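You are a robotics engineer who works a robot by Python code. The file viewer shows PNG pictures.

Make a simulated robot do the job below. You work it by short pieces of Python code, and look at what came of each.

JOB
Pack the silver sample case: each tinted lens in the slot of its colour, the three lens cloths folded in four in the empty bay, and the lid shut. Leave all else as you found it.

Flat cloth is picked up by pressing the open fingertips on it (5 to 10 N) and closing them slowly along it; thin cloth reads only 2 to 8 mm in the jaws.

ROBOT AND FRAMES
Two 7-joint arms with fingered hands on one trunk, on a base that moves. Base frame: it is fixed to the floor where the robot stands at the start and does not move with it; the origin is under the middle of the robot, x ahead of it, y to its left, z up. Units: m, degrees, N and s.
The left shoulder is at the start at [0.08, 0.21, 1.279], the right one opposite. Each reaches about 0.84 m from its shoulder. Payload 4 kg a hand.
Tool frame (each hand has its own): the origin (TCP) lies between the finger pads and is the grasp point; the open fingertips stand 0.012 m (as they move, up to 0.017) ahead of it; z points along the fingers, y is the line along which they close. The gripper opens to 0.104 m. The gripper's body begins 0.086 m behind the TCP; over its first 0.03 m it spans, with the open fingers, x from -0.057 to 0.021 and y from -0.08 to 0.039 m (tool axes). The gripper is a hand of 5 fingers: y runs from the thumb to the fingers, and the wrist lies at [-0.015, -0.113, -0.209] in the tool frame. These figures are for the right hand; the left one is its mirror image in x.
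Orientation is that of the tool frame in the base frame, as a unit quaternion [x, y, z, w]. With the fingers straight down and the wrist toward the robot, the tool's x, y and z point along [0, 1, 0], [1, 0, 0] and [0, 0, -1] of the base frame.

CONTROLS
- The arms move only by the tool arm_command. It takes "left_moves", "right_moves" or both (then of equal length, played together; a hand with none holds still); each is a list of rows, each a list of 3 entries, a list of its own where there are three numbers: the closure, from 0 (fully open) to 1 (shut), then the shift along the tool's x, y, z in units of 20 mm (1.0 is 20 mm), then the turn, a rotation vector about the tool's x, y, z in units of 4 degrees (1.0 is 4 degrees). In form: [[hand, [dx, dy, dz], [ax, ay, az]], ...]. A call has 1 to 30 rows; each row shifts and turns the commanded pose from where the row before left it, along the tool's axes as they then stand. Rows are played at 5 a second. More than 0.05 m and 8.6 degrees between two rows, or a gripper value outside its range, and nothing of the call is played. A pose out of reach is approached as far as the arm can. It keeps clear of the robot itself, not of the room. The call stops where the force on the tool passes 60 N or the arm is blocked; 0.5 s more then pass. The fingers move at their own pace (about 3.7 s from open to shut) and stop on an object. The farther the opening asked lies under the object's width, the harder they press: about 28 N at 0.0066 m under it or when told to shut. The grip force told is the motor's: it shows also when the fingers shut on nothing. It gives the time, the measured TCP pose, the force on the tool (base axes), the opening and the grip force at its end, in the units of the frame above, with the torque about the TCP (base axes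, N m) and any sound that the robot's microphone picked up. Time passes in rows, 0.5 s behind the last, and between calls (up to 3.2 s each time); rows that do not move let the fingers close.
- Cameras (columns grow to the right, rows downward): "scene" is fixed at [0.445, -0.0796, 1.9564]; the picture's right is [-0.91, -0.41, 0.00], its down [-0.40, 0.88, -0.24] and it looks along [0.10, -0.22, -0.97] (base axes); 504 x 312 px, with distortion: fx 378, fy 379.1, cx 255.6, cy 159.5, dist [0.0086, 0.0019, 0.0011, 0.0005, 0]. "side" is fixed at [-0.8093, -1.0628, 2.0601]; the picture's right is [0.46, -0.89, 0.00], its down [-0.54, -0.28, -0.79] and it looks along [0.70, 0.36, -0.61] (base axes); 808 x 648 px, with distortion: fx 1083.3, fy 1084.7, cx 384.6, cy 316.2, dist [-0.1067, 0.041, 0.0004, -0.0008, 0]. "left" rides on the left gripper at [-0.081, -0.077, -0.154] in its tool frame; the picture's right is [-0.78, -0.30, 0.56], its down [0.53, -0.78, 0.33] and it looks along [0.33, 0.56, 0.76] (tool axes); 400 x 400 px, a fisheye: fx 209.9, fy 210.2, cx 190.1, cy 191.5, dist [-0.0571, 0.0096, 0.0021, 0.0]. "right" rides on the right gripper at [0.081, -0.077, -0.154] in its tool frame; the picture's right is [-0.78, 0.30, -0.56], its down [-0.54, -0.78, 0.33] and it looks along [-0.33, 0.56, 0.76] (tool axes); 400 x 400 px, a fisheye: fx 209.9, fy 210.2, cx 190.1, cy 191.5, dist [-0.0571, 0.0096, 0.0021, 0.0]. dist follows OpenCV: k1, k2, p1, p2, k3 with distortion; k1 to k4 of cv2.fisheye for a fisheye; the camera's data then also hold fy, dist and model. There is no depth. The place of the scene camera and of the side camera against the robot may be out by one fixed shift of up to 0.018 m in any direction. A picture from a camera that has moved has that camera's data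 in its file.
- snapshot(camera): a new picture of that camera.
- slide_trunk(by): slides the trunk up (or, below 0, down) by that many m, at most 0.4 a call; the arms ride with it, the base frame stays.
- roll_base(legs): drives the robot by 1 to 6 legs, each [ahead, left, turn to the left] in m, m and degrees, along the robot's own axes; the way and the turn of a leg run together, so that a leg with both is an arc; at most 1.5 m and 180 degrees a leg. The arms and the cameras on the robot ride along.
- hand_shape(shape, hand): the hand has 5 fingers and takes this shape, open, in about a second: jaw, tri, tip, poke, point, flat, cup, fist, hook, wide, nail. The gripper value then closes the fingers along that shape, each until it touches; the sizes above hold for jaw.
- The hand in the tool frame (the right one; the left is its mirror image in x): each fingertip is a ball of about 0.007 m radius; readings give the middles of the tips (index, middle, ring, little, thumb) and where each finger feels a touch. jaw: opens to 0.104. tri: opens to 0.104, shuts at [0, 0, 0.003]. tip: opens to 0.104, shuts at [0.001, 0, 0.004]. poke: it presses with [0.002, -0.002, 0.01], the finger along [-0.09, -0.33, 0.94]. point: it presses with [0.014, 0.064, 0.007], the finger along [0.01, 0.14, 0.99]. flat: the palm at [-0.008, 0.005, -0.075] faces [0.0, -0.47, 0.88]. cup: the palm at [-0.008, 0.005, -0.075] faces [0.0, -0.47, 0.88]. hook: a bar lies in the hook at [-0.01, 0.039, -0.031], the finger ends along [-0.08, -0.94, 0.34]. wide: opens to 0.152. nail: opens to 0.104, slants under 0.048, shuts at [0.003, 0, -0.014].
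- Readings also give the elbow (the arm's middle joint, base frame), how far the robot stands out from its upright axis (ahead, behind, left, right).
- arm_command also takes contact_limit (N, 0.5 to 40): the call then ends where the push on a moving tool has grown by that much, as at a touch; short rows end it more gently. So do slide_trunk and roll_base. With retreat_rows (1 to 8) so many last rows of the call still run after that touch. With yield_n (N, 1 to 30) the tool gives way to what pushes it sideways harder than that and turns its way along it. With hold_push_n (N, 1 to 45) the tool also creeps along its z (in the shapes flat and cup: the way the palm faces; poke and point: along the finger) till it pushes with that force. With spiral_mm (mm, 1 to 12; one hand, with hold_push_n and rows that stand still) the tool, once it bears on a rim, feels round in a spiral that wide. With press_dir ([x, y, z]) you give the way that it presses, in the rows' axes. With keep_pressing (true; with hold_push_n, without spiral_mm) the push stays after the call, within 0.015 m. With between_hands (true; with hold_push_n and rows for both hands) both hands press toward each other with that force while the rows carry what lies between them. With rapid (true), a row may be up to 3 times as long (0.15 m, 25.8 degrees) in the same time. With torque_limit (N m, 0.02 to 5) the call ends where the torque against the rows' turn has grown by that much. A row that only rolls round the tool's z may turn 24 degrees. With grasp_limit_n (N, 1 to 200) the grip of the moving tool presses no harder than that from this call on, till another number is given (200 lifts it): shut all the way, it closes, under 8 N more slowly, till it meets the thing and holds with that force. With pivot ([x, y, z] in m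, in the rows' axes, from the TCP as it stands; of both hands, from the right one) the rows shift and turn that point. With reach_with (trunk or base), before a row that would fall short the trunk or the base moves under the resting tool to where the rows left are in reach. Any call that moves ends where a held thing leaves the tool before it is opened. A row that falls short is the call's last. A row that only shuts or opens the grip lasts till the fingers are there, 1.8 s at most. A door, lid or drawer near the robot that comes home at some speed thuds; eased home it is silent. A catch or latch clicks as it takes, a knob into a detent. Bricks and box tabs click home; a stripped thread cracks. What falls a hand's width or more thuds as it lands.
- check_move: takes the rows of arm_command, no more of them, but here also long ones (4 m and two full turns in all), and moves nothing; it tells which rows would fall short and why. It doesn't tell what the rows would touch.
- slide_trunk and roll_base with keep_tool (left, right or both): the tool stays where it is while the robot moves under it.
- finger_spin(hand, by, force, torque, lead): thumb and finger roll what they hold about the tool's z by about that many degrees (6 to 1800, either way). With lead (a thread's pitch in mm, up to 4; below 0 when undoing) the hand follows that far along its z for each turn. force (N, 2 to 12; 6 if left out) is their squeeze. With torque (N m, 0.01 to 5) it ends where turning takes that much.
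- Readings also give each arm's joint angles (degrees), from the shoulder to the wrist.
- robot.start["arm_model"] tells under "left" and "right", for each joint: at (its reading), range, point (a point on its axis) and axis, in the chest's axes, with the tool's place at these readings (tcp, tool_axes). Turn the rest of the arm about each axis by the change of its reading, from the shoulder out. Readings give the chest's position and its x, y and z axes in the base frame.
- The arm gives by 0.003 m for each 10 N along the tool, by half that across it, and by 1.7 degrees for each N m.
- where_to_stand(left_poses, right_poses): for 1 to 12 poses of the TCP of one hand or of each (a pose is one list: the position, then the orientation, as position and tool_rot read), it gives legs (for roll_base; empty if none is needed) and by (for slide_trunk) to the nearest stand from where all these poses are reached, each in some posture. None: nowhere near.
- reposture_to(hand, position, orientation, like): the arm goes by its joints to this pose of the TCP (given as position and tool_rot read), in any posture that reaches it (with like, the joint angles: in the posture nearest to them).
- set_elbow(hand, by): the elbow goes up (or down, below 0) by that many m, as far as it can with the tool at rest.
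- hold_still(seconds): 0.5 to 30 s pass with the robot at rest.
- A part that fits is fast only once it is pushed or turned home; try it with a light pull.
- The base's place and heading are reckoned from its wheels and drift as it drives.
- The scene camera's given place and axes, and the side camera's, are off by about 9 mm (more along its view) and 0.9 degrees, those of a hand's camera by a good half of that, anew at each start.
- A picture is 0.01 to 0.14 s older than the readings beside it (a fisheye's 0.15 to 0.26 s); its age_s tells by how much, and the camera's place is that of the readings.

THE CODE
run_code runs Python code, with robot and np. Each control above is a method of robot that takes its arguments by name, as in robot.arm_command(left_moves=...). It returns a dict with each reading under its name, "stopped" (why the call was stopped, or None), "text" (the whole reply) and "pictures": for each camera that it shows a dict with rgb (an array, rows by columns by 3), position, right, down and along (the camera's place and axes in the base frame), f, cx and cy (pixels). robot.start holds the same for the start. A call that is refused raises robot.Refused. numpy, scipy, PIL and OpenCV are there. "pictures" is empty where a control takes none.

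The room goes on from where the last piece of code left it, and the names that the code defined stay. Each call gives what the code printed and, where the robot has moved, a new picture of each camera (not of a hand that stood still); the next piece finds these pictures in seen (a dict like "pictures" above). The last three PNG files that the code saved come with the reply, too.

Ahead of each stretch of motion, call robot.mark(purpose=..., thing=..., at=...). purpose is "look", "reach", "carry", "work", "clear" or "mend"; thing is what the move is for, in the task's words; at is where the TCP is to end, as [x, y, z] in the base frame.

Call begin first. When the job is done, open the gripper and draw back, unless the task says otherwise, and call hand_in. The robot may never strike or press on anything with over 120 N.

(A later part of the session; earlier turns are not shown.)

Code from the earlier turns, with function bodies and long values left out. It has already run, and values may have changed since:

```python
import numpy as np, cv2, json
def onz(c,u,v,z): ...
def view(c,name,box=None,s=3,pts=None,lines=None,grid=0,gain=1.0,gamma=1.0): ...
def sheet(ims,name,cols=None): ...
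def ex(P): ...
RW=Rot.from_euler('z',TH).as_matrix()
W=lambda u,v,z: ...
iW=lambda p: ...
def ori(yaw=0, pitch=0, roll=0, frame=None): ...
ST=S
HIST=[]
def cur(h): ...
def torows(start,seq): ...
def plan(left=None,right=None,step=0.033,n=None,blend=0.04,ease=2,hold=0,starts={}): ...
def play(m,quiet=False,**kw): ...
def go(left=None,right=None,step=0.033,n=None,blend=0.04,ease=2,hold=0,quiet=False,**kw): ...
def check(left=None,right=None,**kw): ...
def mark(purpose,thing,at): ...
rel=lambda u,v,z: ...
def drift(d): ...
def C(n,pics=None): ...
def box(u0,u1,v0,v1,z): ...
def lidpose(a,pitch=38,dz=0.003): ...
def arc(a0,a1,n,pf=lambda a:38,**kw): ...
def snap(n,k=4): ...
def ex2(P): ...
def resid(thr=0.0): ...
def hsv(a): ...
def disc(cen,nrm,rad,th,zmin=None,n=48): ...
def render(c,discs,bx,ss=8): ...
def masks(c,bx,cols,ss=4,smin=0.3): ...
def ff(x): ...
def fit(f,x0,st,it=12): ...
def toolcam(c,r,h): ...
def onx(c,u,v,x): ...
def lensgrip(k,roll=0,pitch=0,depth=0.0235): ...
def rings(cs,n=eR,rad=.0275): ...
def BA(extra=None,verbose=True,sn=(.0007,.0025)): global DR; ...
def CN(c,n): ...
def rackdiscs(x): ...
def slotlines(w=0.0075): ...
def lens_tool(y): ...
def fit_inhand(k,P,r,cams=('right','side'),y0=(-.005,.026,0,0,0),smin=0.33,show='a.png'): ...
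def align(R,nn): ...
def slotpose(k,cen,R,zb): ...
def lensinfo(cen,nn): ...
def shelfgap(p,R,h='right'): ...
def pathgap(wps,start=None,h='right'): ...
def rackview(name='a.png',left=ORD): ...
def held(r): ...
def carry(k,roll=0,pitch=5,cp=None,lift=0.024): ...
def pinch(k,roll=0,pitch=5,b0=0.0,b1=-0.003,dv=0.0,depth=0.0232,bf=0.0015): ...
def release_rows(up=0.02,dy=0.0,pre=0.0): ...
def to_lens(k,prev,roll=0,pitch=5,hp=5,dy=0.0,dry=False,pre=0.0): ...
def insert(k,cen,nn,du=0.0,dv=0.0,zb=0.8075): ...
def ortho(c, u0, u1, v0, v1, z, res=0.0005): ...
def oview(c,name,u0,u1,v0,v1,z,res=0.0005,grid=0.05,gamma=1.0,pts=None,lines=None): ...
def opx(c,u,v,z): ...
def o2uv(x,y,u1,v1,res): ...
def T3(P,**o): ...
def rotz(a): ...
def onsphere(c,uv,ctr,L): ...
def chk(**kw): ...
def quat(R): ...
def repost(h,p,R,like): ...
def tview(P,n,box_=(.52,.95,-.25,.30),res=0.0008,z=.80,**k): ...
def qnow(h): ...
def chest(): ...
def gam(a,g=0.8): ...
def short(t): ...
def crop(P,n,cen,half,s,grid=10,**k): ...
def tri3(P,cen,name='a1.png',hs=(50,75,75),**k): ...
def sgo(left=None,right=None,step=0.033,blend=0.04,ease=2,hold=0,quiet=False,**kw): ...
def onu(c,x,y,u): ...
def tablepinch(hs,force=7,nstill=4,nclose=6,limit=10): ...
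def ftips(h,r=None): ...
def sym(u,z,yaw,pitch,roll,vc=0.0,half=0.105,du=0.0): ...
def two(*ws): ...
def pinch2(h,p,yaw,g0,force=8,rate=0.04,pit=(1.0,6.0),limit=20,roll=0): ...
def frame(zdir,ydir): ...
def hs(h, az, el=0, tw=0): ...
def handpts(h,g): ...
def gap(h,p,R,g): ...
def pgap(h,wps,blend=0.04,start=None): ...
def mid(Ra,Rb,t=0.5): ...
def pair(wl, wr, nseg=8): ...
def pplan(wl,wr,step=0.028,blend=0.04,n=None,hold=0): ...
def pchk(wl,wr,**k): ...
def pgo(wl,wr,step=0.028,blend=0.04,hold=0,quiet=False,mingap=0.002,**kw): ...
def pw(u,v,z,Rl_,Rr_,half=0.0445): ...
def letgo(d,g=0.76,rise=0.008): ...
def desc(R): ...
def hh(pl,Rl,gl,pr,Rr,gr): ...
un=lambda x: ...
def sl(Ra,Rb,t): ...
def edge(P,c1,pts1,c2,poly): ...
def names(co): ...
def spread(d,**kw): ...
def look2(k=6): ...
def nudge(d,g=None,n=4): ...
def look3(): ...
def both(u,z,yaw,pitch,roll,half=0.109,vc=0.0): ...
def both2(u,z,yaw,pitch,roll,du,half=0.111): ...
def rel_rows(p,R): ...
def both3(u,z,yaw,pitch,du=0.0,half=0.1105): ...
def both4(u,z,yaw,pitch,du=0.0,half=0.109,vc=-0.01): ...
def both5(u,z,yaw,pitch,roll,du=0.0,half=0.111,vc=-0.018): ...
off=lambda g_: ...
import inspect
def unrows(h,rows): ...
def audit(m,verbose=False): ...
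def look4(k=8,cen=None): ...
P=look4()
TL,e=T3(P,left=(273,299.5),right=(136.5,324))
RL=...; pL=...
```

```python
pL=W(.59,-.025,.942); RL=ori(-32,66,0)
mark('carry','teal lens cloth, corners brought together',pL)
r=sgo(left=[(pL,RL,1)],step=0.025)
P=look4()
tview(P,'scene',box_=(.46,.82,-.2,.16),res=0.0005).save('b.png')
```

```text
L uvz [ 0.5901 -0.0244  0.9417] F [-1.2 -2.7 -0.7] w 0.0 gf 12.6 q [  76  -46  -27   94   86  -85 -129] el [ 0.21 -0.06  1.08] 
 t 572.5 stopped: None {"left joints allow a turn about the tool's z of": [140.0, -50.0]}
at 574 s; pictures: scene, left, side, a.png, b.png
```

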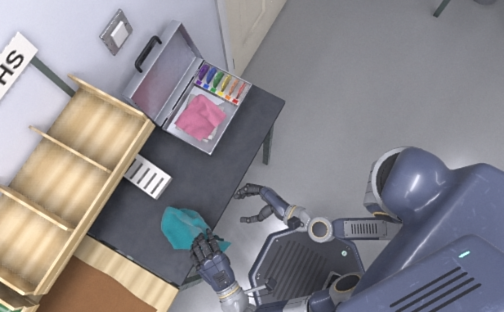

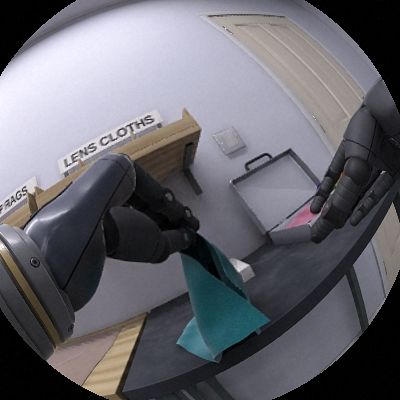

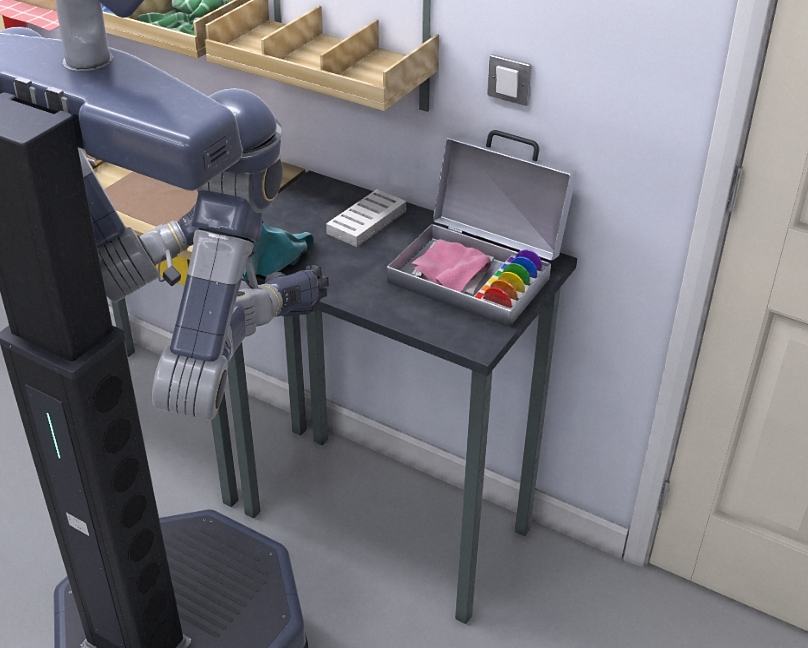

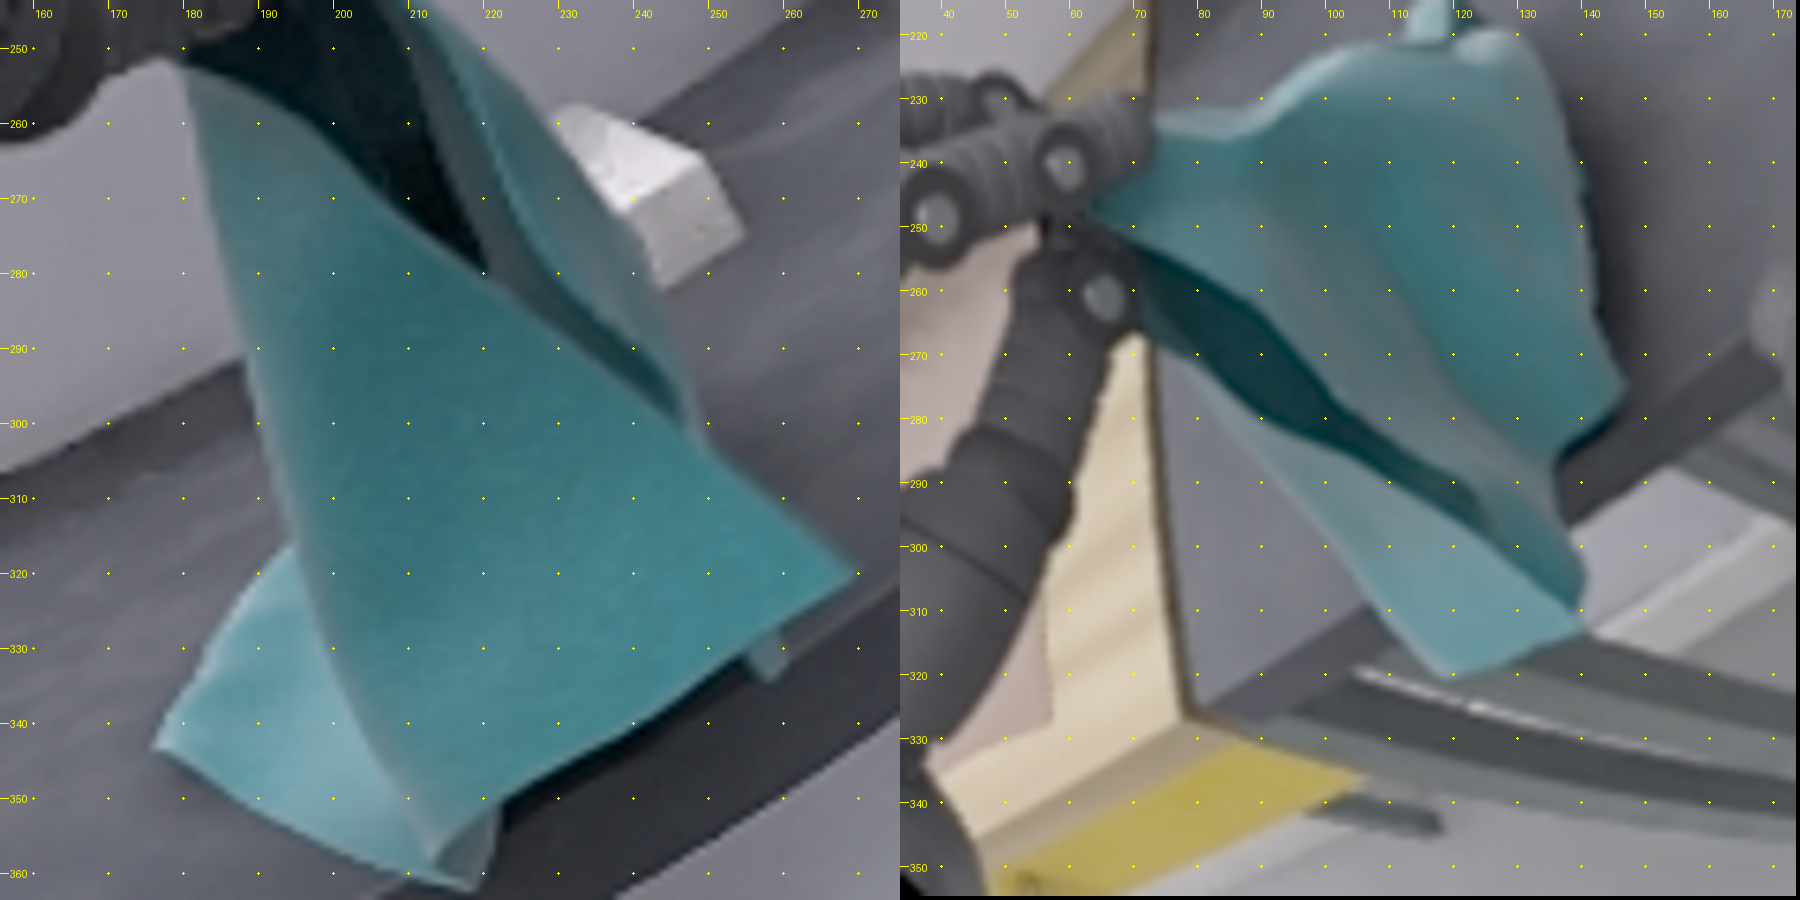

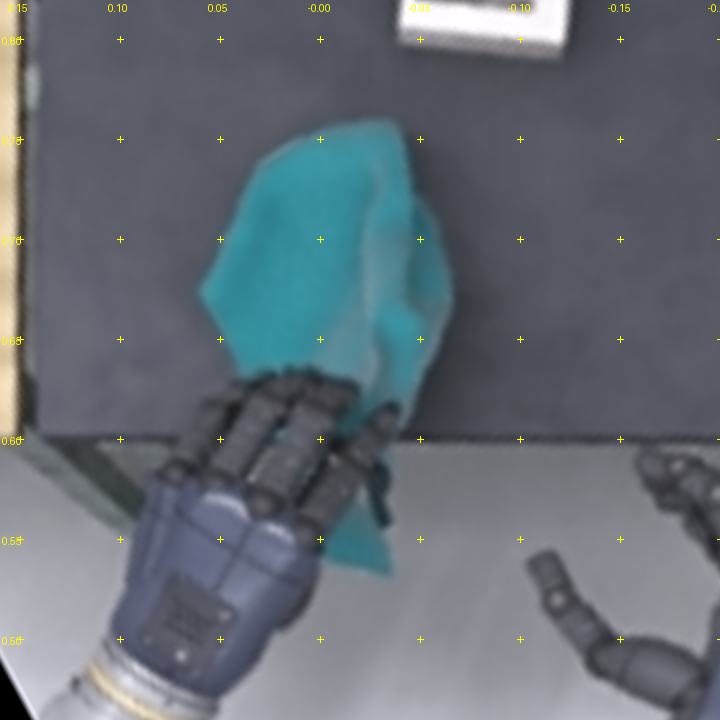

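```python
P={n_:snap(n_,14) for n_ in ['left','right','scene','side']}
sheet([view(C('left',P),None,box=(205,265,285,345),s=11,grid=10,gamma=0.55),view(C('right',P),None,box=(85,255,165,335),s=11,grid=10,gamma=0.5)],'a.png')
TL,e=T3(P,left=(269.5,320),right=(141,313.3)); print('TL',np.round(TL,4),e)
print('bend',T3(P,left=(213.5,359),right=(119,320.5)))
cl=C('left',P); cr=C('right',P)
for z in (.83,.84,.85,.86,.87):
    q=onz(P,'left',(258.5,334.5),z) if 'P' in inspect.signature(onz).parameters else None
    print(z,q)
```

```text
TL [ 0.5254 -0.037   0.8534] [0.002 0.002]
bend (array([0.5432, 0.0103, 0.8375]), array([0.0026, 0.0026]))
0.83 None
0.84 None
0.85 None
0.86 None
0.87 None
at 574 s; pictures: a.png
```

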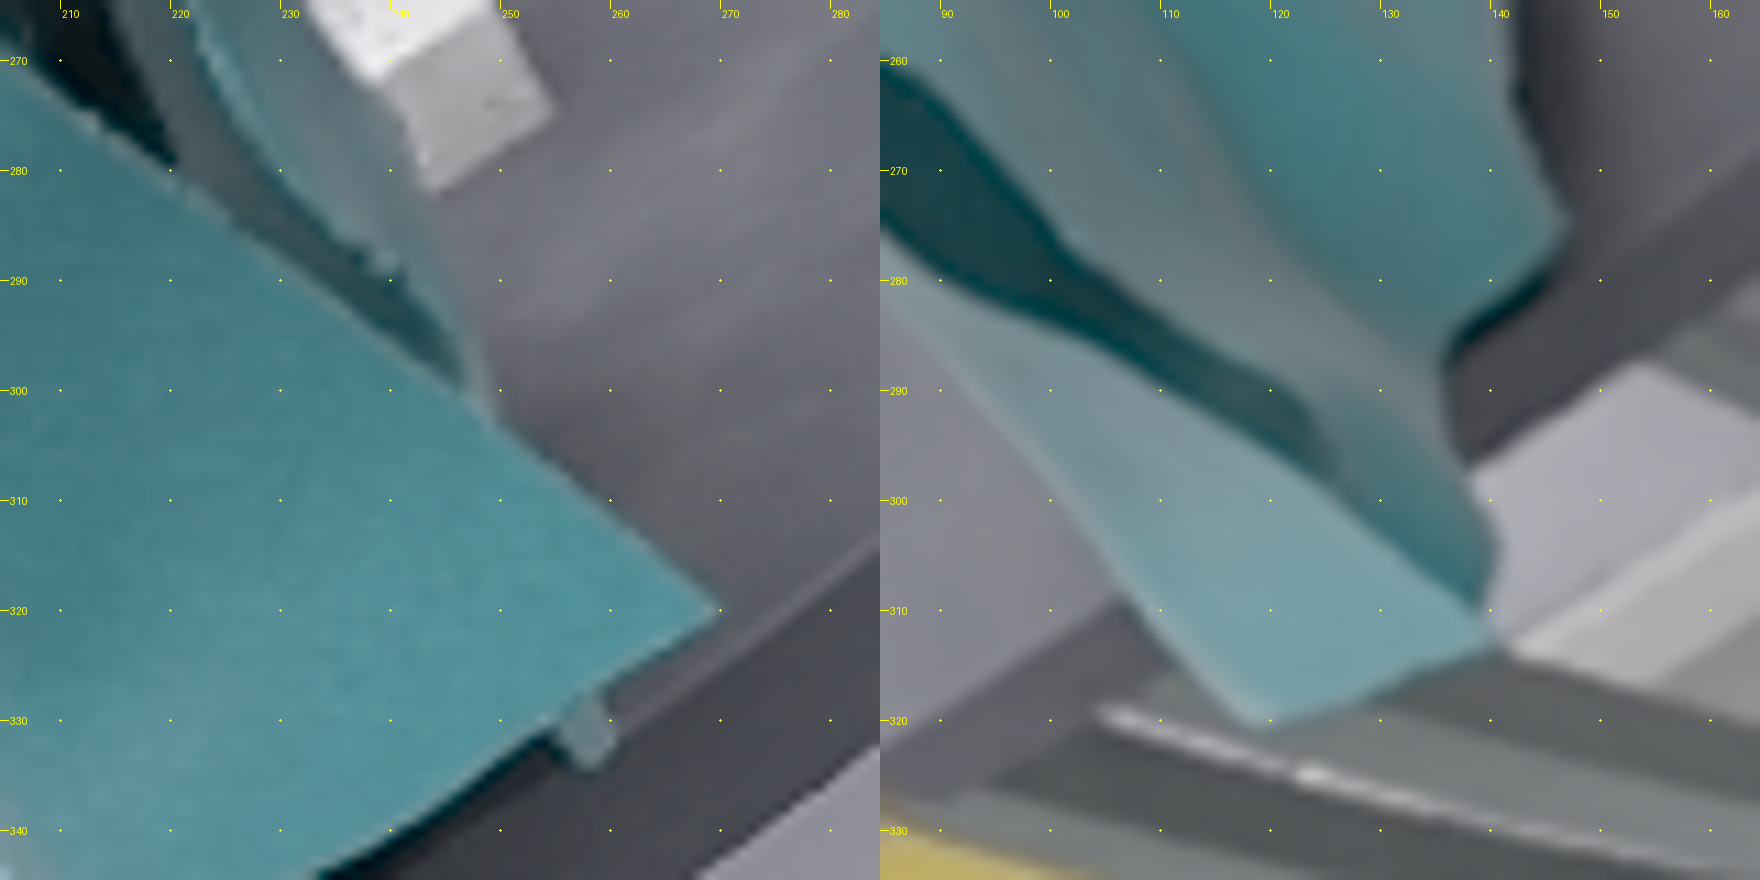

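```python
print('TR top edge')
E3=edge(P,'left',[(222,264),(226,274),(232,283),(240,289),(245,296),(247,300)],'right',[(75,254),(88,262),(101,276),(112,285),(121,290),(124,294),(126,299),(130,306),(134,314)])
print('peek')
for q in [(260.5,331),(258,334.5),(255,332),(259.5,328)]:
    print(q,[ (p_,np.round(T3(P,left=q,right=p_)[0],4),T3(P,left=q,right=p_)[1][0]) for p_ in [(140.8,304),(139,310),(136,314)]])
print('TL top edge')
E1=edge(P,'left',[(260,311.5),(250,303),(240,295.5),(230,288),(220,280),(210,272),(200,262)],'right',[(141,313.3),(126,299.5),(115,292.5),(103,285.5),(91,281),(80,271),(72,265)])
print('TR side edge')
E4=edge(P,'right',[(140.8,304),(138,297),(135.5,288),(141,281),(147,274.5)],'side',[(240,275),(252,277),(268,277),(278,270),(290,262)])
sheet([view(C('scene',P),None,box=(200,220,250,270),s=16,grid=10,gamma=0.7),view(C('side',P),None,box=(230,205,330,305),s=8,grid=10,gamma=0.6)],'b.png')
```

```text
TR top edge
(222, 264) [ 97. 271.] [ 0.5628 -0.0338  0.902 ] [0.0001 0.0001]
(226, 274) [102. 277.] [ 0.5607 -0.0323  0.8936] [0. 0.]
(232, 283) [108. 282.] [ 0.5578 -0.0323  0.8853] [0. 0.]
(240, 289) [115. 286.] [ 0.5531 -0.0344  0.8789] [0. 0.]
(245, 296) [120. 289.] [ 0.552  -0.0348  0.8718] [0. 0.]
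(247, 300) [122. 291.] [ 0.551  -0.0344  0.8682] [0. 0.]
peek
(260.5, 331) [((140.8, 304), array([ 0.5465, -0.0312,  0.8368]), np.float64(0.0014)), ((139, 310), array([ 0.5367, -0.0296,  0.843 ]), np.float64(0.0015)), ((136, 314), array([ 0.5301, -0.028 ,  0.8481]), np.float64(0.0007))]
(258, 334.5) [((140.8, 304), array([ 0.5492, -0.0286,  0.8331]), np.float64(0.0016)), ((139, 310), array([ 0.5391, -0.0272,  0.8397]), np.float64(0.0018)), ((136, 314), array([ 0.5323, -0.0257,  0.845 ]), np.float64(0.0009))]
(255, 332) [((140.8, 304), array([ 0.549 , -0.0286,  0.8357]), np.float64(0.0033)), ((139, 310), array([ 0.539 , -0.0272,  0.842 ]), np.float64(0.0033)), ((136, 314), array([ 0.5323, -0.0257,  0.8472]), np.float64(0.0024))]
(259.5, 328) [((140.8, 304), array([ 0.5453, -0.0321,  0.8398]), np.float64(0.0023)), ((139, 310), array([ 0.5358, -0.0305,  0.8457]), np.float64(0.0024)), ((136, 314), array([ 0.5294, -0.0289,  0.8506]), np.float64(0.0016))]
TL top edge
(260, 311.5) [131. 304.] [ 0.5356 -0.0354  0.8605] [0.0001 0.0001]
(250, 303) [123. 298.] [ 0.5425 -0.0336  0.8683] [0.0001 0.0001]
(240, 295.5) [115. 293.] [ 0.5477 -0.031   0.8762] [0. 0.]
(230, 288) [107. 288.] [ 0.5524 -0.0282  0.8844] [0. 0.]
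(220, 280) [ 99. 284.] [ 0.5555 -0.0252  0.8933] [0. 0.]
(210, 272) [ 90. 280.] [ 0.5578 -0.0221  0.9023] [0. 0.]
(200, 262) [ 81. 272.] [ 0.5648 -0.02    0.9121] [0. 0.]
TR side edge
(140.8, 304) [248. 276.] [ 0.5331 -0.0434  0.8543] [0. 0.]
(138, 297) [252. 277.] [ 0.5621 -0.027   0.8285] [0. 0.]
(135.5, 288) [258. 277.] [ 0.6051 -0.0061  0.7935] [0. 0.]
(141, 281) [264. 277.] [ 0.6032 -0.0246  0.8017] [0. 0.]
(147, 274.5) [269. 276.] [ 0.5906 -0.0474  0.8204] [0. 0.]
at 574 s; pictures: b.png
```

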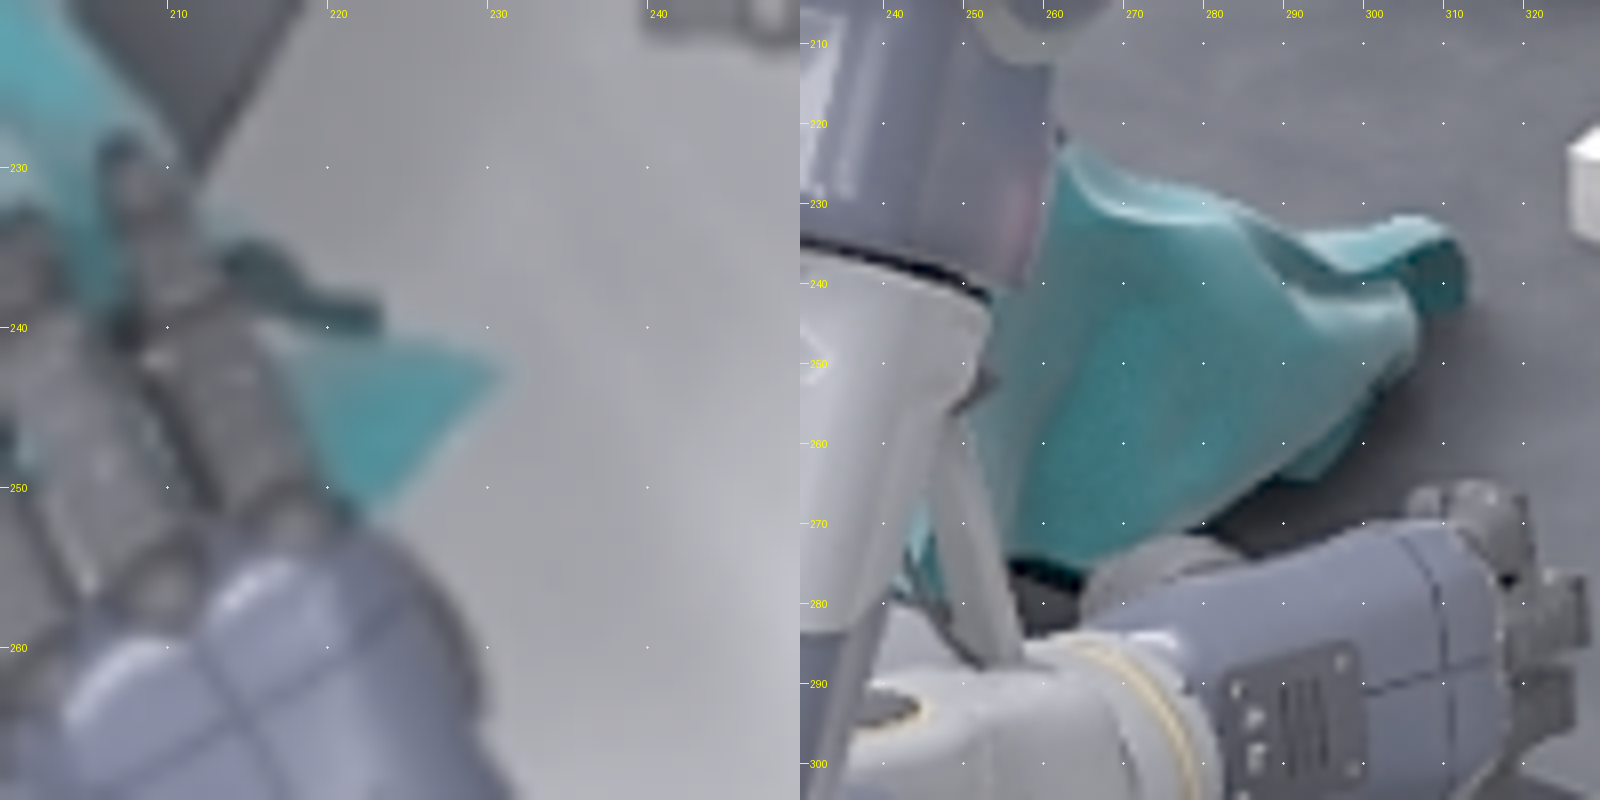

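```python
print(T3(P,left=(260,332),right=(140.8,304),scene=(223.5,239.3)))
print(T3(P,left=(269.5,320),right=(141,313.3),scene=(231.5,242.5)))
pl,Rl=cur('left')
for az,el,tw in ((30,15,0),(38,15,12),(38,5,12),(45,10,15),(45,0,15),(38,20,20)):
    RR=hs('right',az,el,tw); pR=W(.549,-.025,.855)
    wp=[(W(.525,-.105,.85),RR,.5),(pR-RR[:,2]*0.045,RR,.5),(pR,RR,.5)]
    m=plan(right=wp)
    print(az,el,tw,'y',np.round(RW.T@RR[:,1],2),short(robot.check_move(**m)['text']),audit(m))
```

```text
(array([ 0.5512, -0.0313,  0.8333]), array([0.0013, 0.0036, 0.0034]))
(array([ 0.5265, -0.0369,  0.8527]), array([0.0018, 0.0023, 0.0007]))
30 15 0 y [ 0.5  -0.87  0.  ] OK (11, (0.0187, 23, 23), (0.1256, 'table', 17), (0.0322, 'table', 12))
38 15 12 y [ 0.56 -0.8   0.2 ] OK (11, (0.0367, 23, 23), (0.1256, 'table', 17), (0.0285, 'table', 12))
38 5 12 y [ 0.59 -0.78  0.21] OK (10, (0.0157, 23, 23), (0.1256, 'table', 17), (0.0336, 'table', 12))
45 10 15 y [ 0.65 -0.71  0.25] OK (10, (0.0412, 23, 23), (0.1256, 'table', 17), (0.0278, 'table', 12))
45 0 15 y [ 0.68 -0.68  0.26] OK (9, (0.023, 23, 23), (0.1256, 'table', 17), (0.0324, 'table', 12))
38 20 20 y [ 0.49 -0.81  0.32] OK (12, (0.0523, 17, 0), (0.1256, 'table', 17), (0.0288, 'table', 12))
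at 574 s; pictures: scene, side
```

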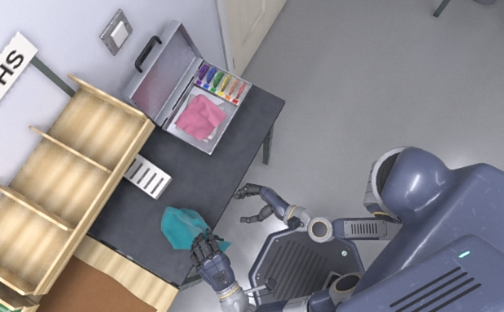

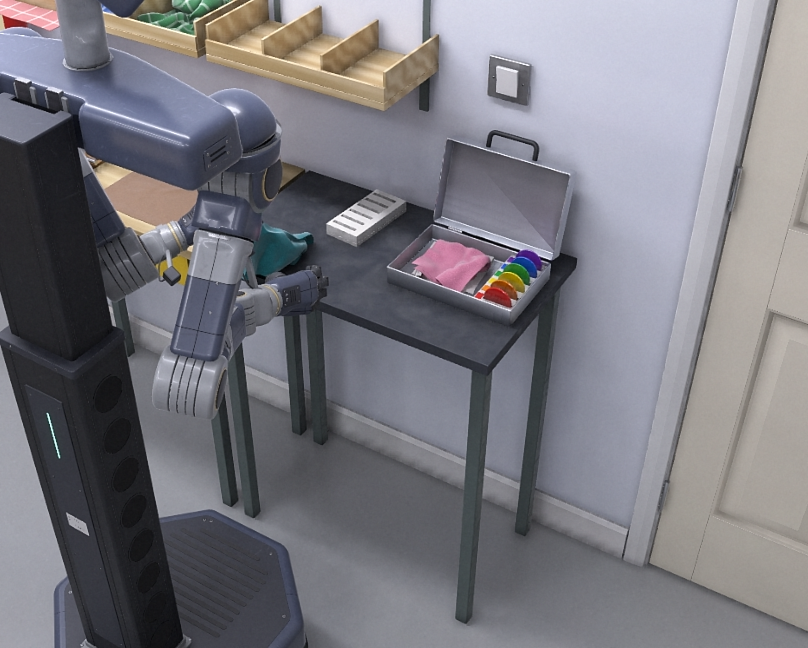

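```python
RRg=hs('right',38,14,-5)
mark('reach','teal lens cloth, its two hanging corners',W(.549,-.025,.855))
r=sgo(right=[(W(.518,-.098,.845),RRg,.5)],step=0.028)
P={n_:snap(n_,12) for n_ in ['left','right','scene','side']}
c_=W(.545,-.025,.855)
sheet([crop(P,'left',c_,40,11,gamma=0.55),crop(P,'right',c_,50,8.8,gamma=0.5)],'a.png')
```

```text
R uvz [ 0.5178 -0.0986  0.8459] F [-1.5 -0.2  1.9] w 0.0507 gf 0.0 q [-31 -18 -26  58  53  79  64] el [ 0.19 -0.32  1.  ] 
 t 576.2 stopped: None {"right joints allow a turn about the tool's z of": [110.0, -50.0]}
at 581 s; pictures: scene, right, side, a.png
```

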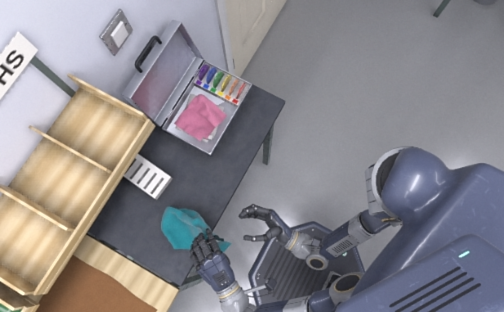

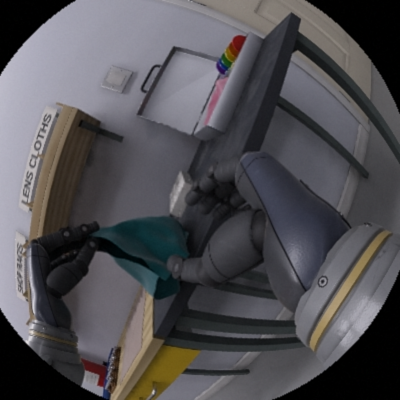

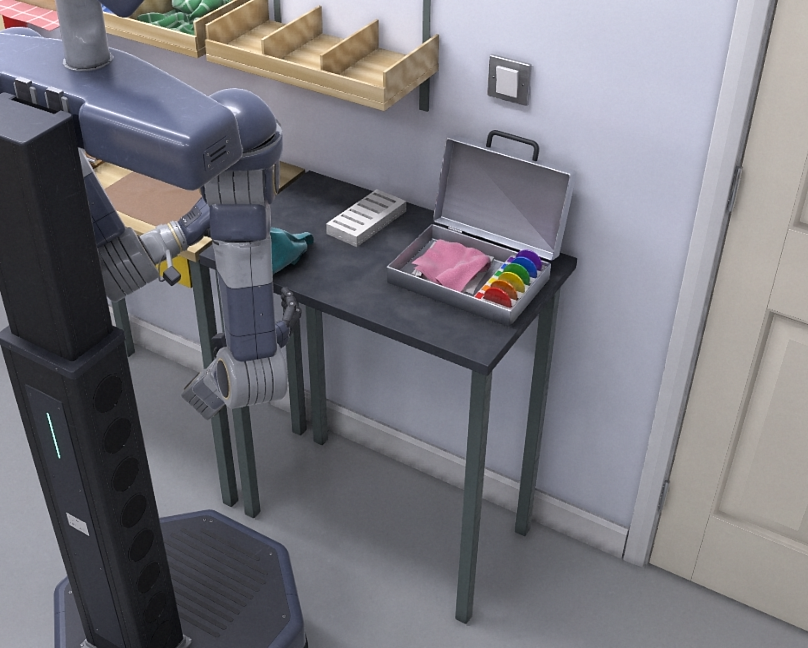

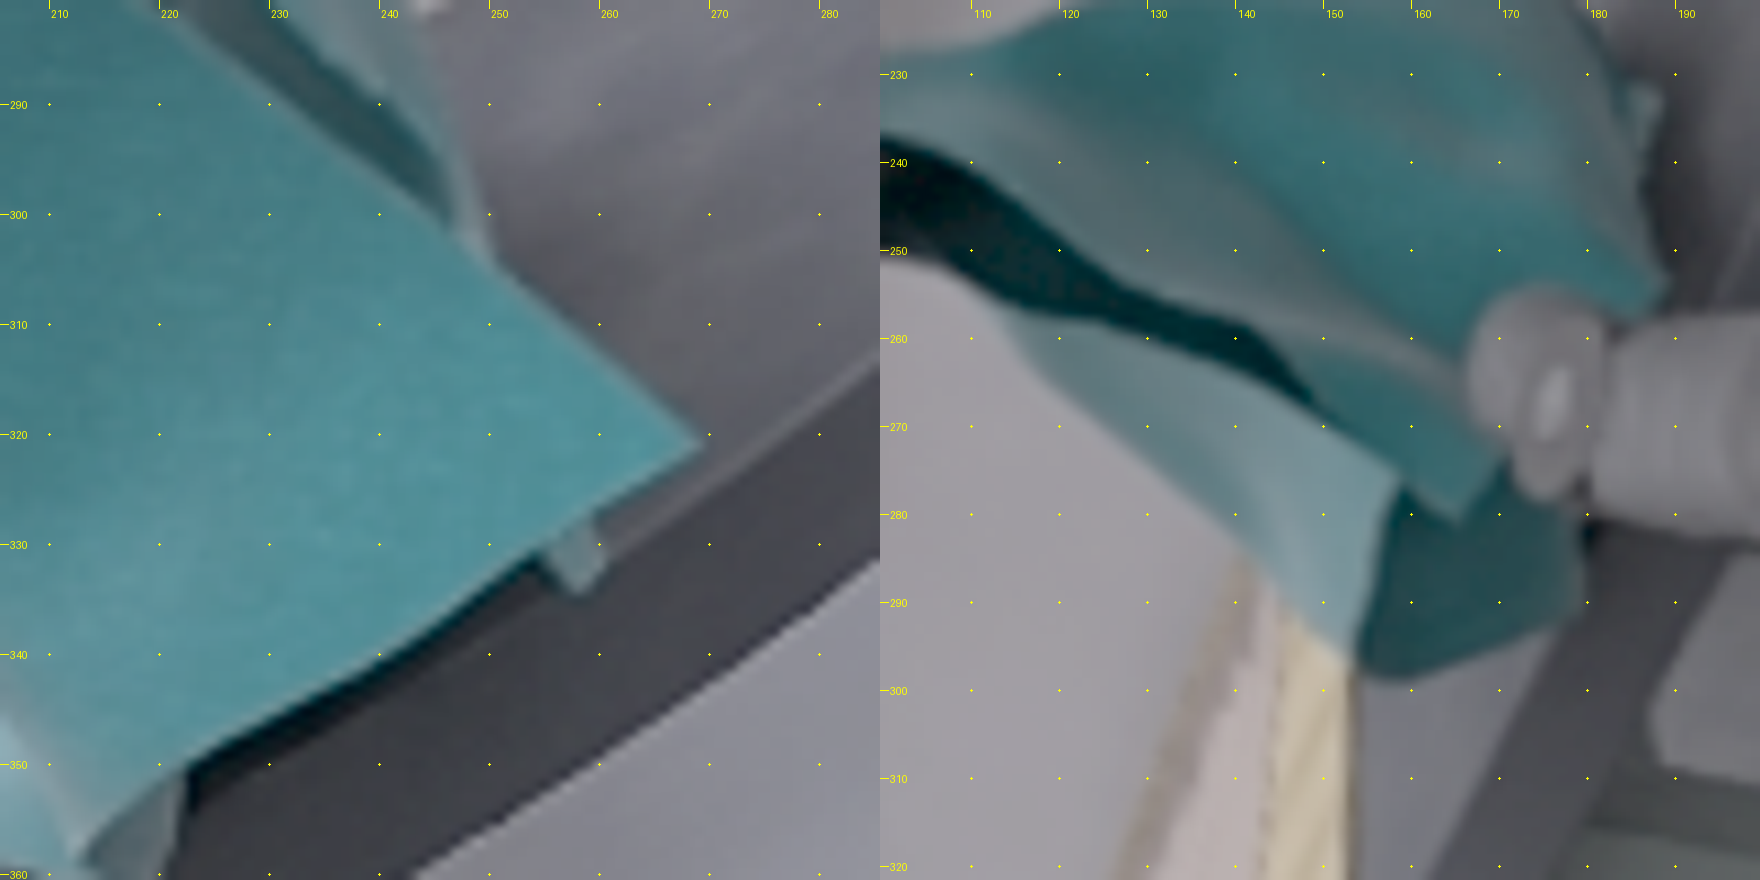

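```python
TL,e=T3(P,left=(269.3,321),right=(158.5,275.5)); print('TL',np.round(TL,4),e)
for q in [(258,335),(255,332),(260.5,331.5)]:
    print(q,T3(P,left=q,right=(165,281)),T3(P,left=q,right=(170,274)))
print('bend',T3(P,left=(213,359.5),right=(154,298)))
print('TR top edge')
E3=edge(P,'left',[(226,274),(232,283),(240,289),(245,296),(247,301)],'right',[(110,241),(119,247),(127,254),(141,259),(146,263),(149,268),(165,281)])
print('TL top edge')
E1=edge(P,'left',[(260,312.5),(250,304),(240,296.5),(230,288.5),(220,280.5)],'right',[(158.5,275.5),(149,269),(140,263.5),(130,260),(122,257.5),(113,256),(104,251.5)])
```

```text
TL [ 0.5291 -0.0356  0.8504] [0.0017 0.0017]
(258, 335) (array([ 0.5391, -0.0252,  0.839 ]), array([0.0019, 0.0019])) (array([ 0.5522, -0.0277,  0.832 ]), array([0.0002, 0.0002]))
(255, 332) (array([ 0.542 , -0.0244,  0.8396]), array([0.0034, 0.0034])) (array([ 0.5558, -0.0269,  0.8326]), array([0.0019, 0.0019]))
(260.5, 331.5) (array([ 0.5368, -0.0275,  0.8407]), array([0.0031, 0.0031])) (array([ 0.5496, -0.0301,  0.8339]), array([0.0015, 0.0015]))
bend (array([0.5477, 0.0124, 0.8378]), array([0.0008, 0.0008]))
TR top edge
(226, 274) [123. 250.] [ 0.5612 -0.0322  0.8934] [0. 0.]
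(232, 283) [128. 254.] [ 0.5565 -0.032   0.8857] [0.0001 0.0001]
(240, 289) [134. 256.] [ 0.5525 -0.0342  0.879 ] [0.0001 0.0001]
(245, 296) [140. 259.] [ 0.5519 -0.0347  0.8717] [0. 0.]
(247, 301) [143. 261.] [ 0.5512 -0.0339  0.8673] [0. 0.]
TL top edge
(260, 312.5) [149. 269.] [ 0.5355 -0.0348  0.8598] [0. 0.]
(250, 304) [142. 265.] [ 0.5425 -0.0331  0.8676] [0. 0.]
(240, 296.5) [135. 262.] [ 0.5481 -0.0306  0.8753] [0. 0.]
(230, 288.5) [128. 259.] [ 0.5524 -0.0279  0.8839] [0. 0.]
(220, 280.5) [121. 257.] [ 0.5558 -0.025   0.8928] [0. 0.]
at 581 s; pictures: none, as the robot has not moved
```

```python
RRg=hs('right',38,14,-8)
pG=W(.551,-.028,.857)
wp=[(pG-RRg[:,2]*0.04+RRg[:,1]*0.004,RRg,.5),(pG,RRg,.55)]
m=plan(right=wp,step=0.018,blend=0.02)
m['right_moves']+=[[.66,[0,0,0],[0,0,0]],[.74,[0,0,0],[0,0,0]]]
print(audit(m),short(robot.check_move(**m)['text']))
r=play(m)
P={n_:snap(n_,12) for n_ in ['left','right']}
c_=W(.545,-.025,.855)
sheet([crop(P,'left',c_,40,11,gamma=0.55),crop(P,'right',c_,45,9.8,gamma=0.5)],'a.png')
```

```text
(9, (0.0379, 23, 23), (0.1256, 'table', 17), (0.031, 'table', 12)) OK
R uvz [ 0.5507 -0.0274  0.8559] F [-1.5  0.7 -2.2] w 0.0286 gf 0.1 q [-27  -6 -42  55  67  79  58] el [ 0.24 -0.29  0.98] 
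 t 584.2 stopped: None {'left_mean force': [-1.52, -2.72, -0.82], 'right_mean force': [-1.36, 0.82, -1.28], "right joints allow a turn about the tool's z of": [90.0, -50.0]}
at 585 s; pictures: scene, right, side, a.png
```

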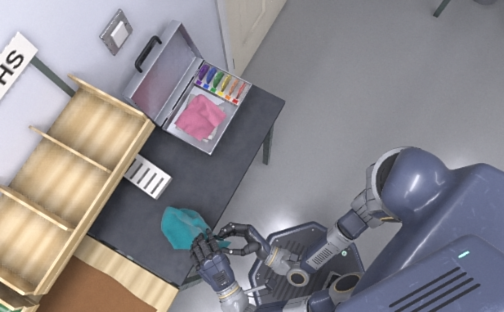

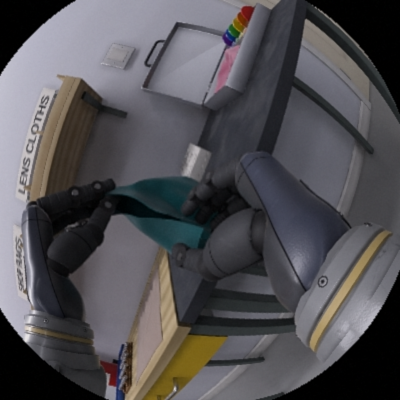

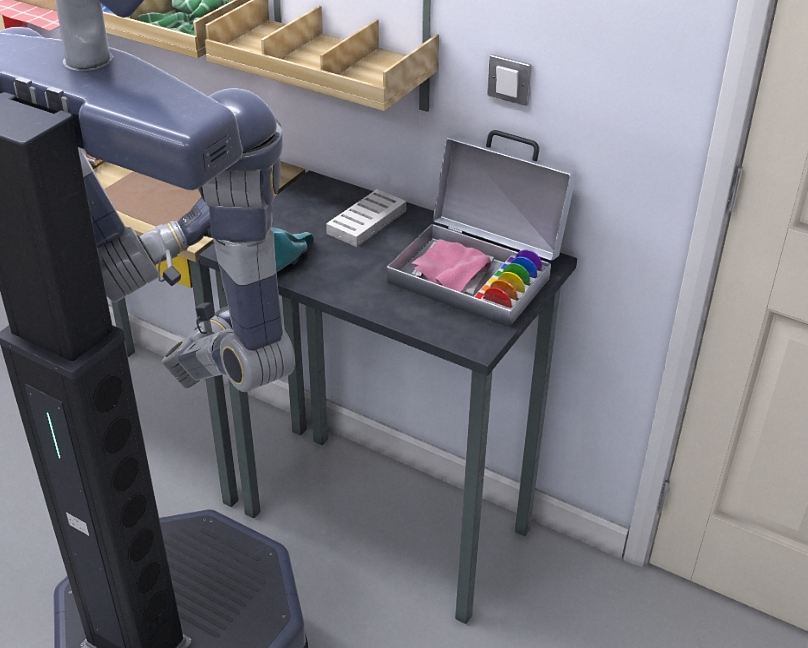

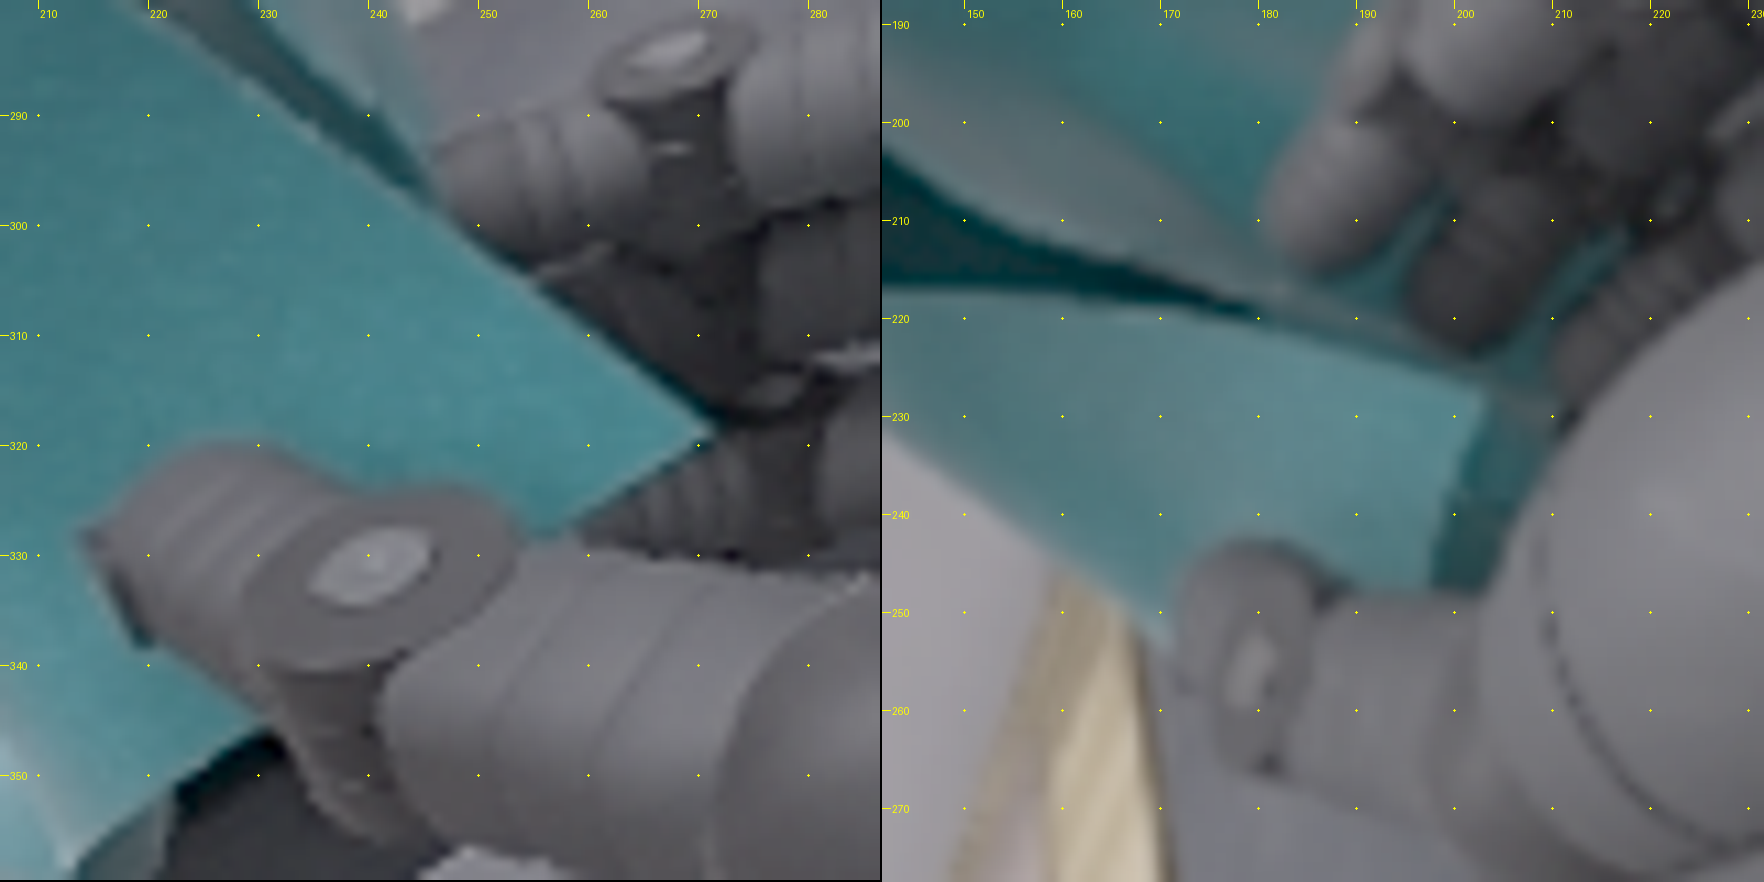

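```python
pr,Rr=cur('right')
TL,e=T3(P,left=(271.7,319),right=(203.2,227)); print('TL',np.round(TL,4),e)
E1=edge(P,'left',[(260,309),(250,301.5),(240,294),(230,286.5)],'right',[(203.2,227),(190,223),(178,220),(165,217.7),(150,216.7),(140,217)])
E3=edge(P,'left',[(232,282),(240,289),(244,294.5)],'right',[(142,203),(152,209.5),(162,213.5),(172,216.5),(180,219)])
top=E1[2]-TL; top/=np.linalg.norm(top); sd=np.array([0.5477,0.0124,0.8378])-TL; sd-=top*(sd@top); sd/=np.linalg.norm(sd); n=np.cross(top,sd)
y=RW.T@Rr[:,1]
tips=[iW(pr+Rr@np.array(t)) for t in ST['right_fingertips']]
th=tips[4]; d=(th-TL)@n; k=(d-0.008)/-(y@n); c=th+k*y-0.008*n
print('thumb',np.round(th,4),'dist',round(d,4),'travel',round(k,4),'material top/side',np.round([(c-TL)@top,(c-TL)@sd],4))
print(np.round(tips,4))
tool=lambda q:np.round(Rr.T@(W(*q)-pr),4)
print('TL tool',tool(TL),[tool(q) for q in E1]); print('TR tool',tool((0.539,-0.025,0.839)),tool((.551,-.029,.833)),tool((0.5512,-0.0339,0.8673)),[tool(q) for q in E3])
```

```text
TL [ 0.5331 -0.0387  0.8488] [0.0012 0.0012]
(260, 309) [187. 222.] [ 0.5382 -0.0364  0.861 ] [0. 0.]
(250, 301.5) [176. 220.] [ 0.5441 -0.0341  0.8686] [0. 0.]
(240, 294) [166. 218.] [ 0.549  -0.0314  0.8767] [0. 0.]
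(230, 286.5) [156. 217.] [ 0.5518 -0.0283  0.8855] [0. 0.]
(232, 282) [156. 211.] [ 0.557  -0.0322  0.8862] [0. 0.]
(240, 289) [164. 214.] [ 0.5507 -0.0336  0.8797] [0. 0.]
(244, 294.5) [170. 216.] [ 0.5498 -0.034   0.8742] [0. 0.]
thumb [ 0.5395 -0.0104  0.8595] dist 0.0082 travel 0.0002 material top/side [0.0184 0.0233]
[[ 0.5659 -0.0414  0.8602]
 [ 0.5682 -0.0383  0.8432]
 [ 0.5679 -0.0361  0.8268]
 [ 0.5603 -0.0406  0.8095]
 [ 0.5395 -0.0104  0.8595]]
TL tool [-0.0022 -0.0018 -0.0219] [array([ 0.0085, -0.0019, -0.0137]), array([ 0.0146, -0.001 , -0.0059]), array([ 0.0212, -0.001 ,  0.0014]), array([ 0.0285, -0.0028,  0.0075])]
TR tool [-0.0157 -0.0069 -0.0116] [-0.0216  0.0047 -0.0063] [ 0.0126  0.0036 -0.0008] [array([0.0298, 0.0034, 0.0093]), array([0.0245, 0.0013, 0.002 ]), array([ 0.0194,  0.0018, -0.0002])]
at 585 s; pictures: none, as the robot has not moved
```

```python
RRh=hs('right',51,14,-8); pH=pr+RRh[:,2]*0.0005
seq=[(pr,sl(Rr,RRh,.5),.74),(pH,RRh,.74),(pH,RRh,.78),(pH,RRh,.83),(pH,RRh,.88),(pH,RRh,.93),(pH,RRh,.97),(pH,RRh,1),(pH,RRh,1),(pH,RRh,1)]
m={'right_moves':torows((pr,Rr),seq)}
print(audit(m),short(robot.check_move(**m)['text']))
r=play(m,grasp_limit_n=13)
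print(r['right_fingertips'])
P={n_:snap(n_,12) for n_ in ['left','right']}
c_=W(.548,-.025,.862)
sheet([crop(P,'left',c_,48,9.2,gamma=0.55),crop(P,'right',c_,52,8.5,gamma=0.5)],'a.png')
```

```text
(10, (0.0517, 18, 16), (0.1255, 'table', 17), (0.0317, 'table', 13)) OK
R uvz [ 0.5513 -0.0273  0.8565] F [-2.9  0.5 -0.4] w 0.0092 gf 13.0 q [-29 -13 -24  60  44  63  69] el [ 0.21 -0.31  0.99] 
 t 587.6 stopped: None {'left_mean force': [-0.7, -2.79, -0.42], 'right_mean force': [-2.97, 0.67, -0.47], "right joints allow a turn about the tool's z of": [90.0, -60.0]}
[[0.0064, 0.01, 0.0032], [-0.011, 0.0093, 0.0021], [-0.0271, 0.0064, 0.0012], [-0.0431, 0.0076, -0.0117], [0.0013, -0.003, 0.0]]
at 591 s; pictures: scene, right, side, a.png
```

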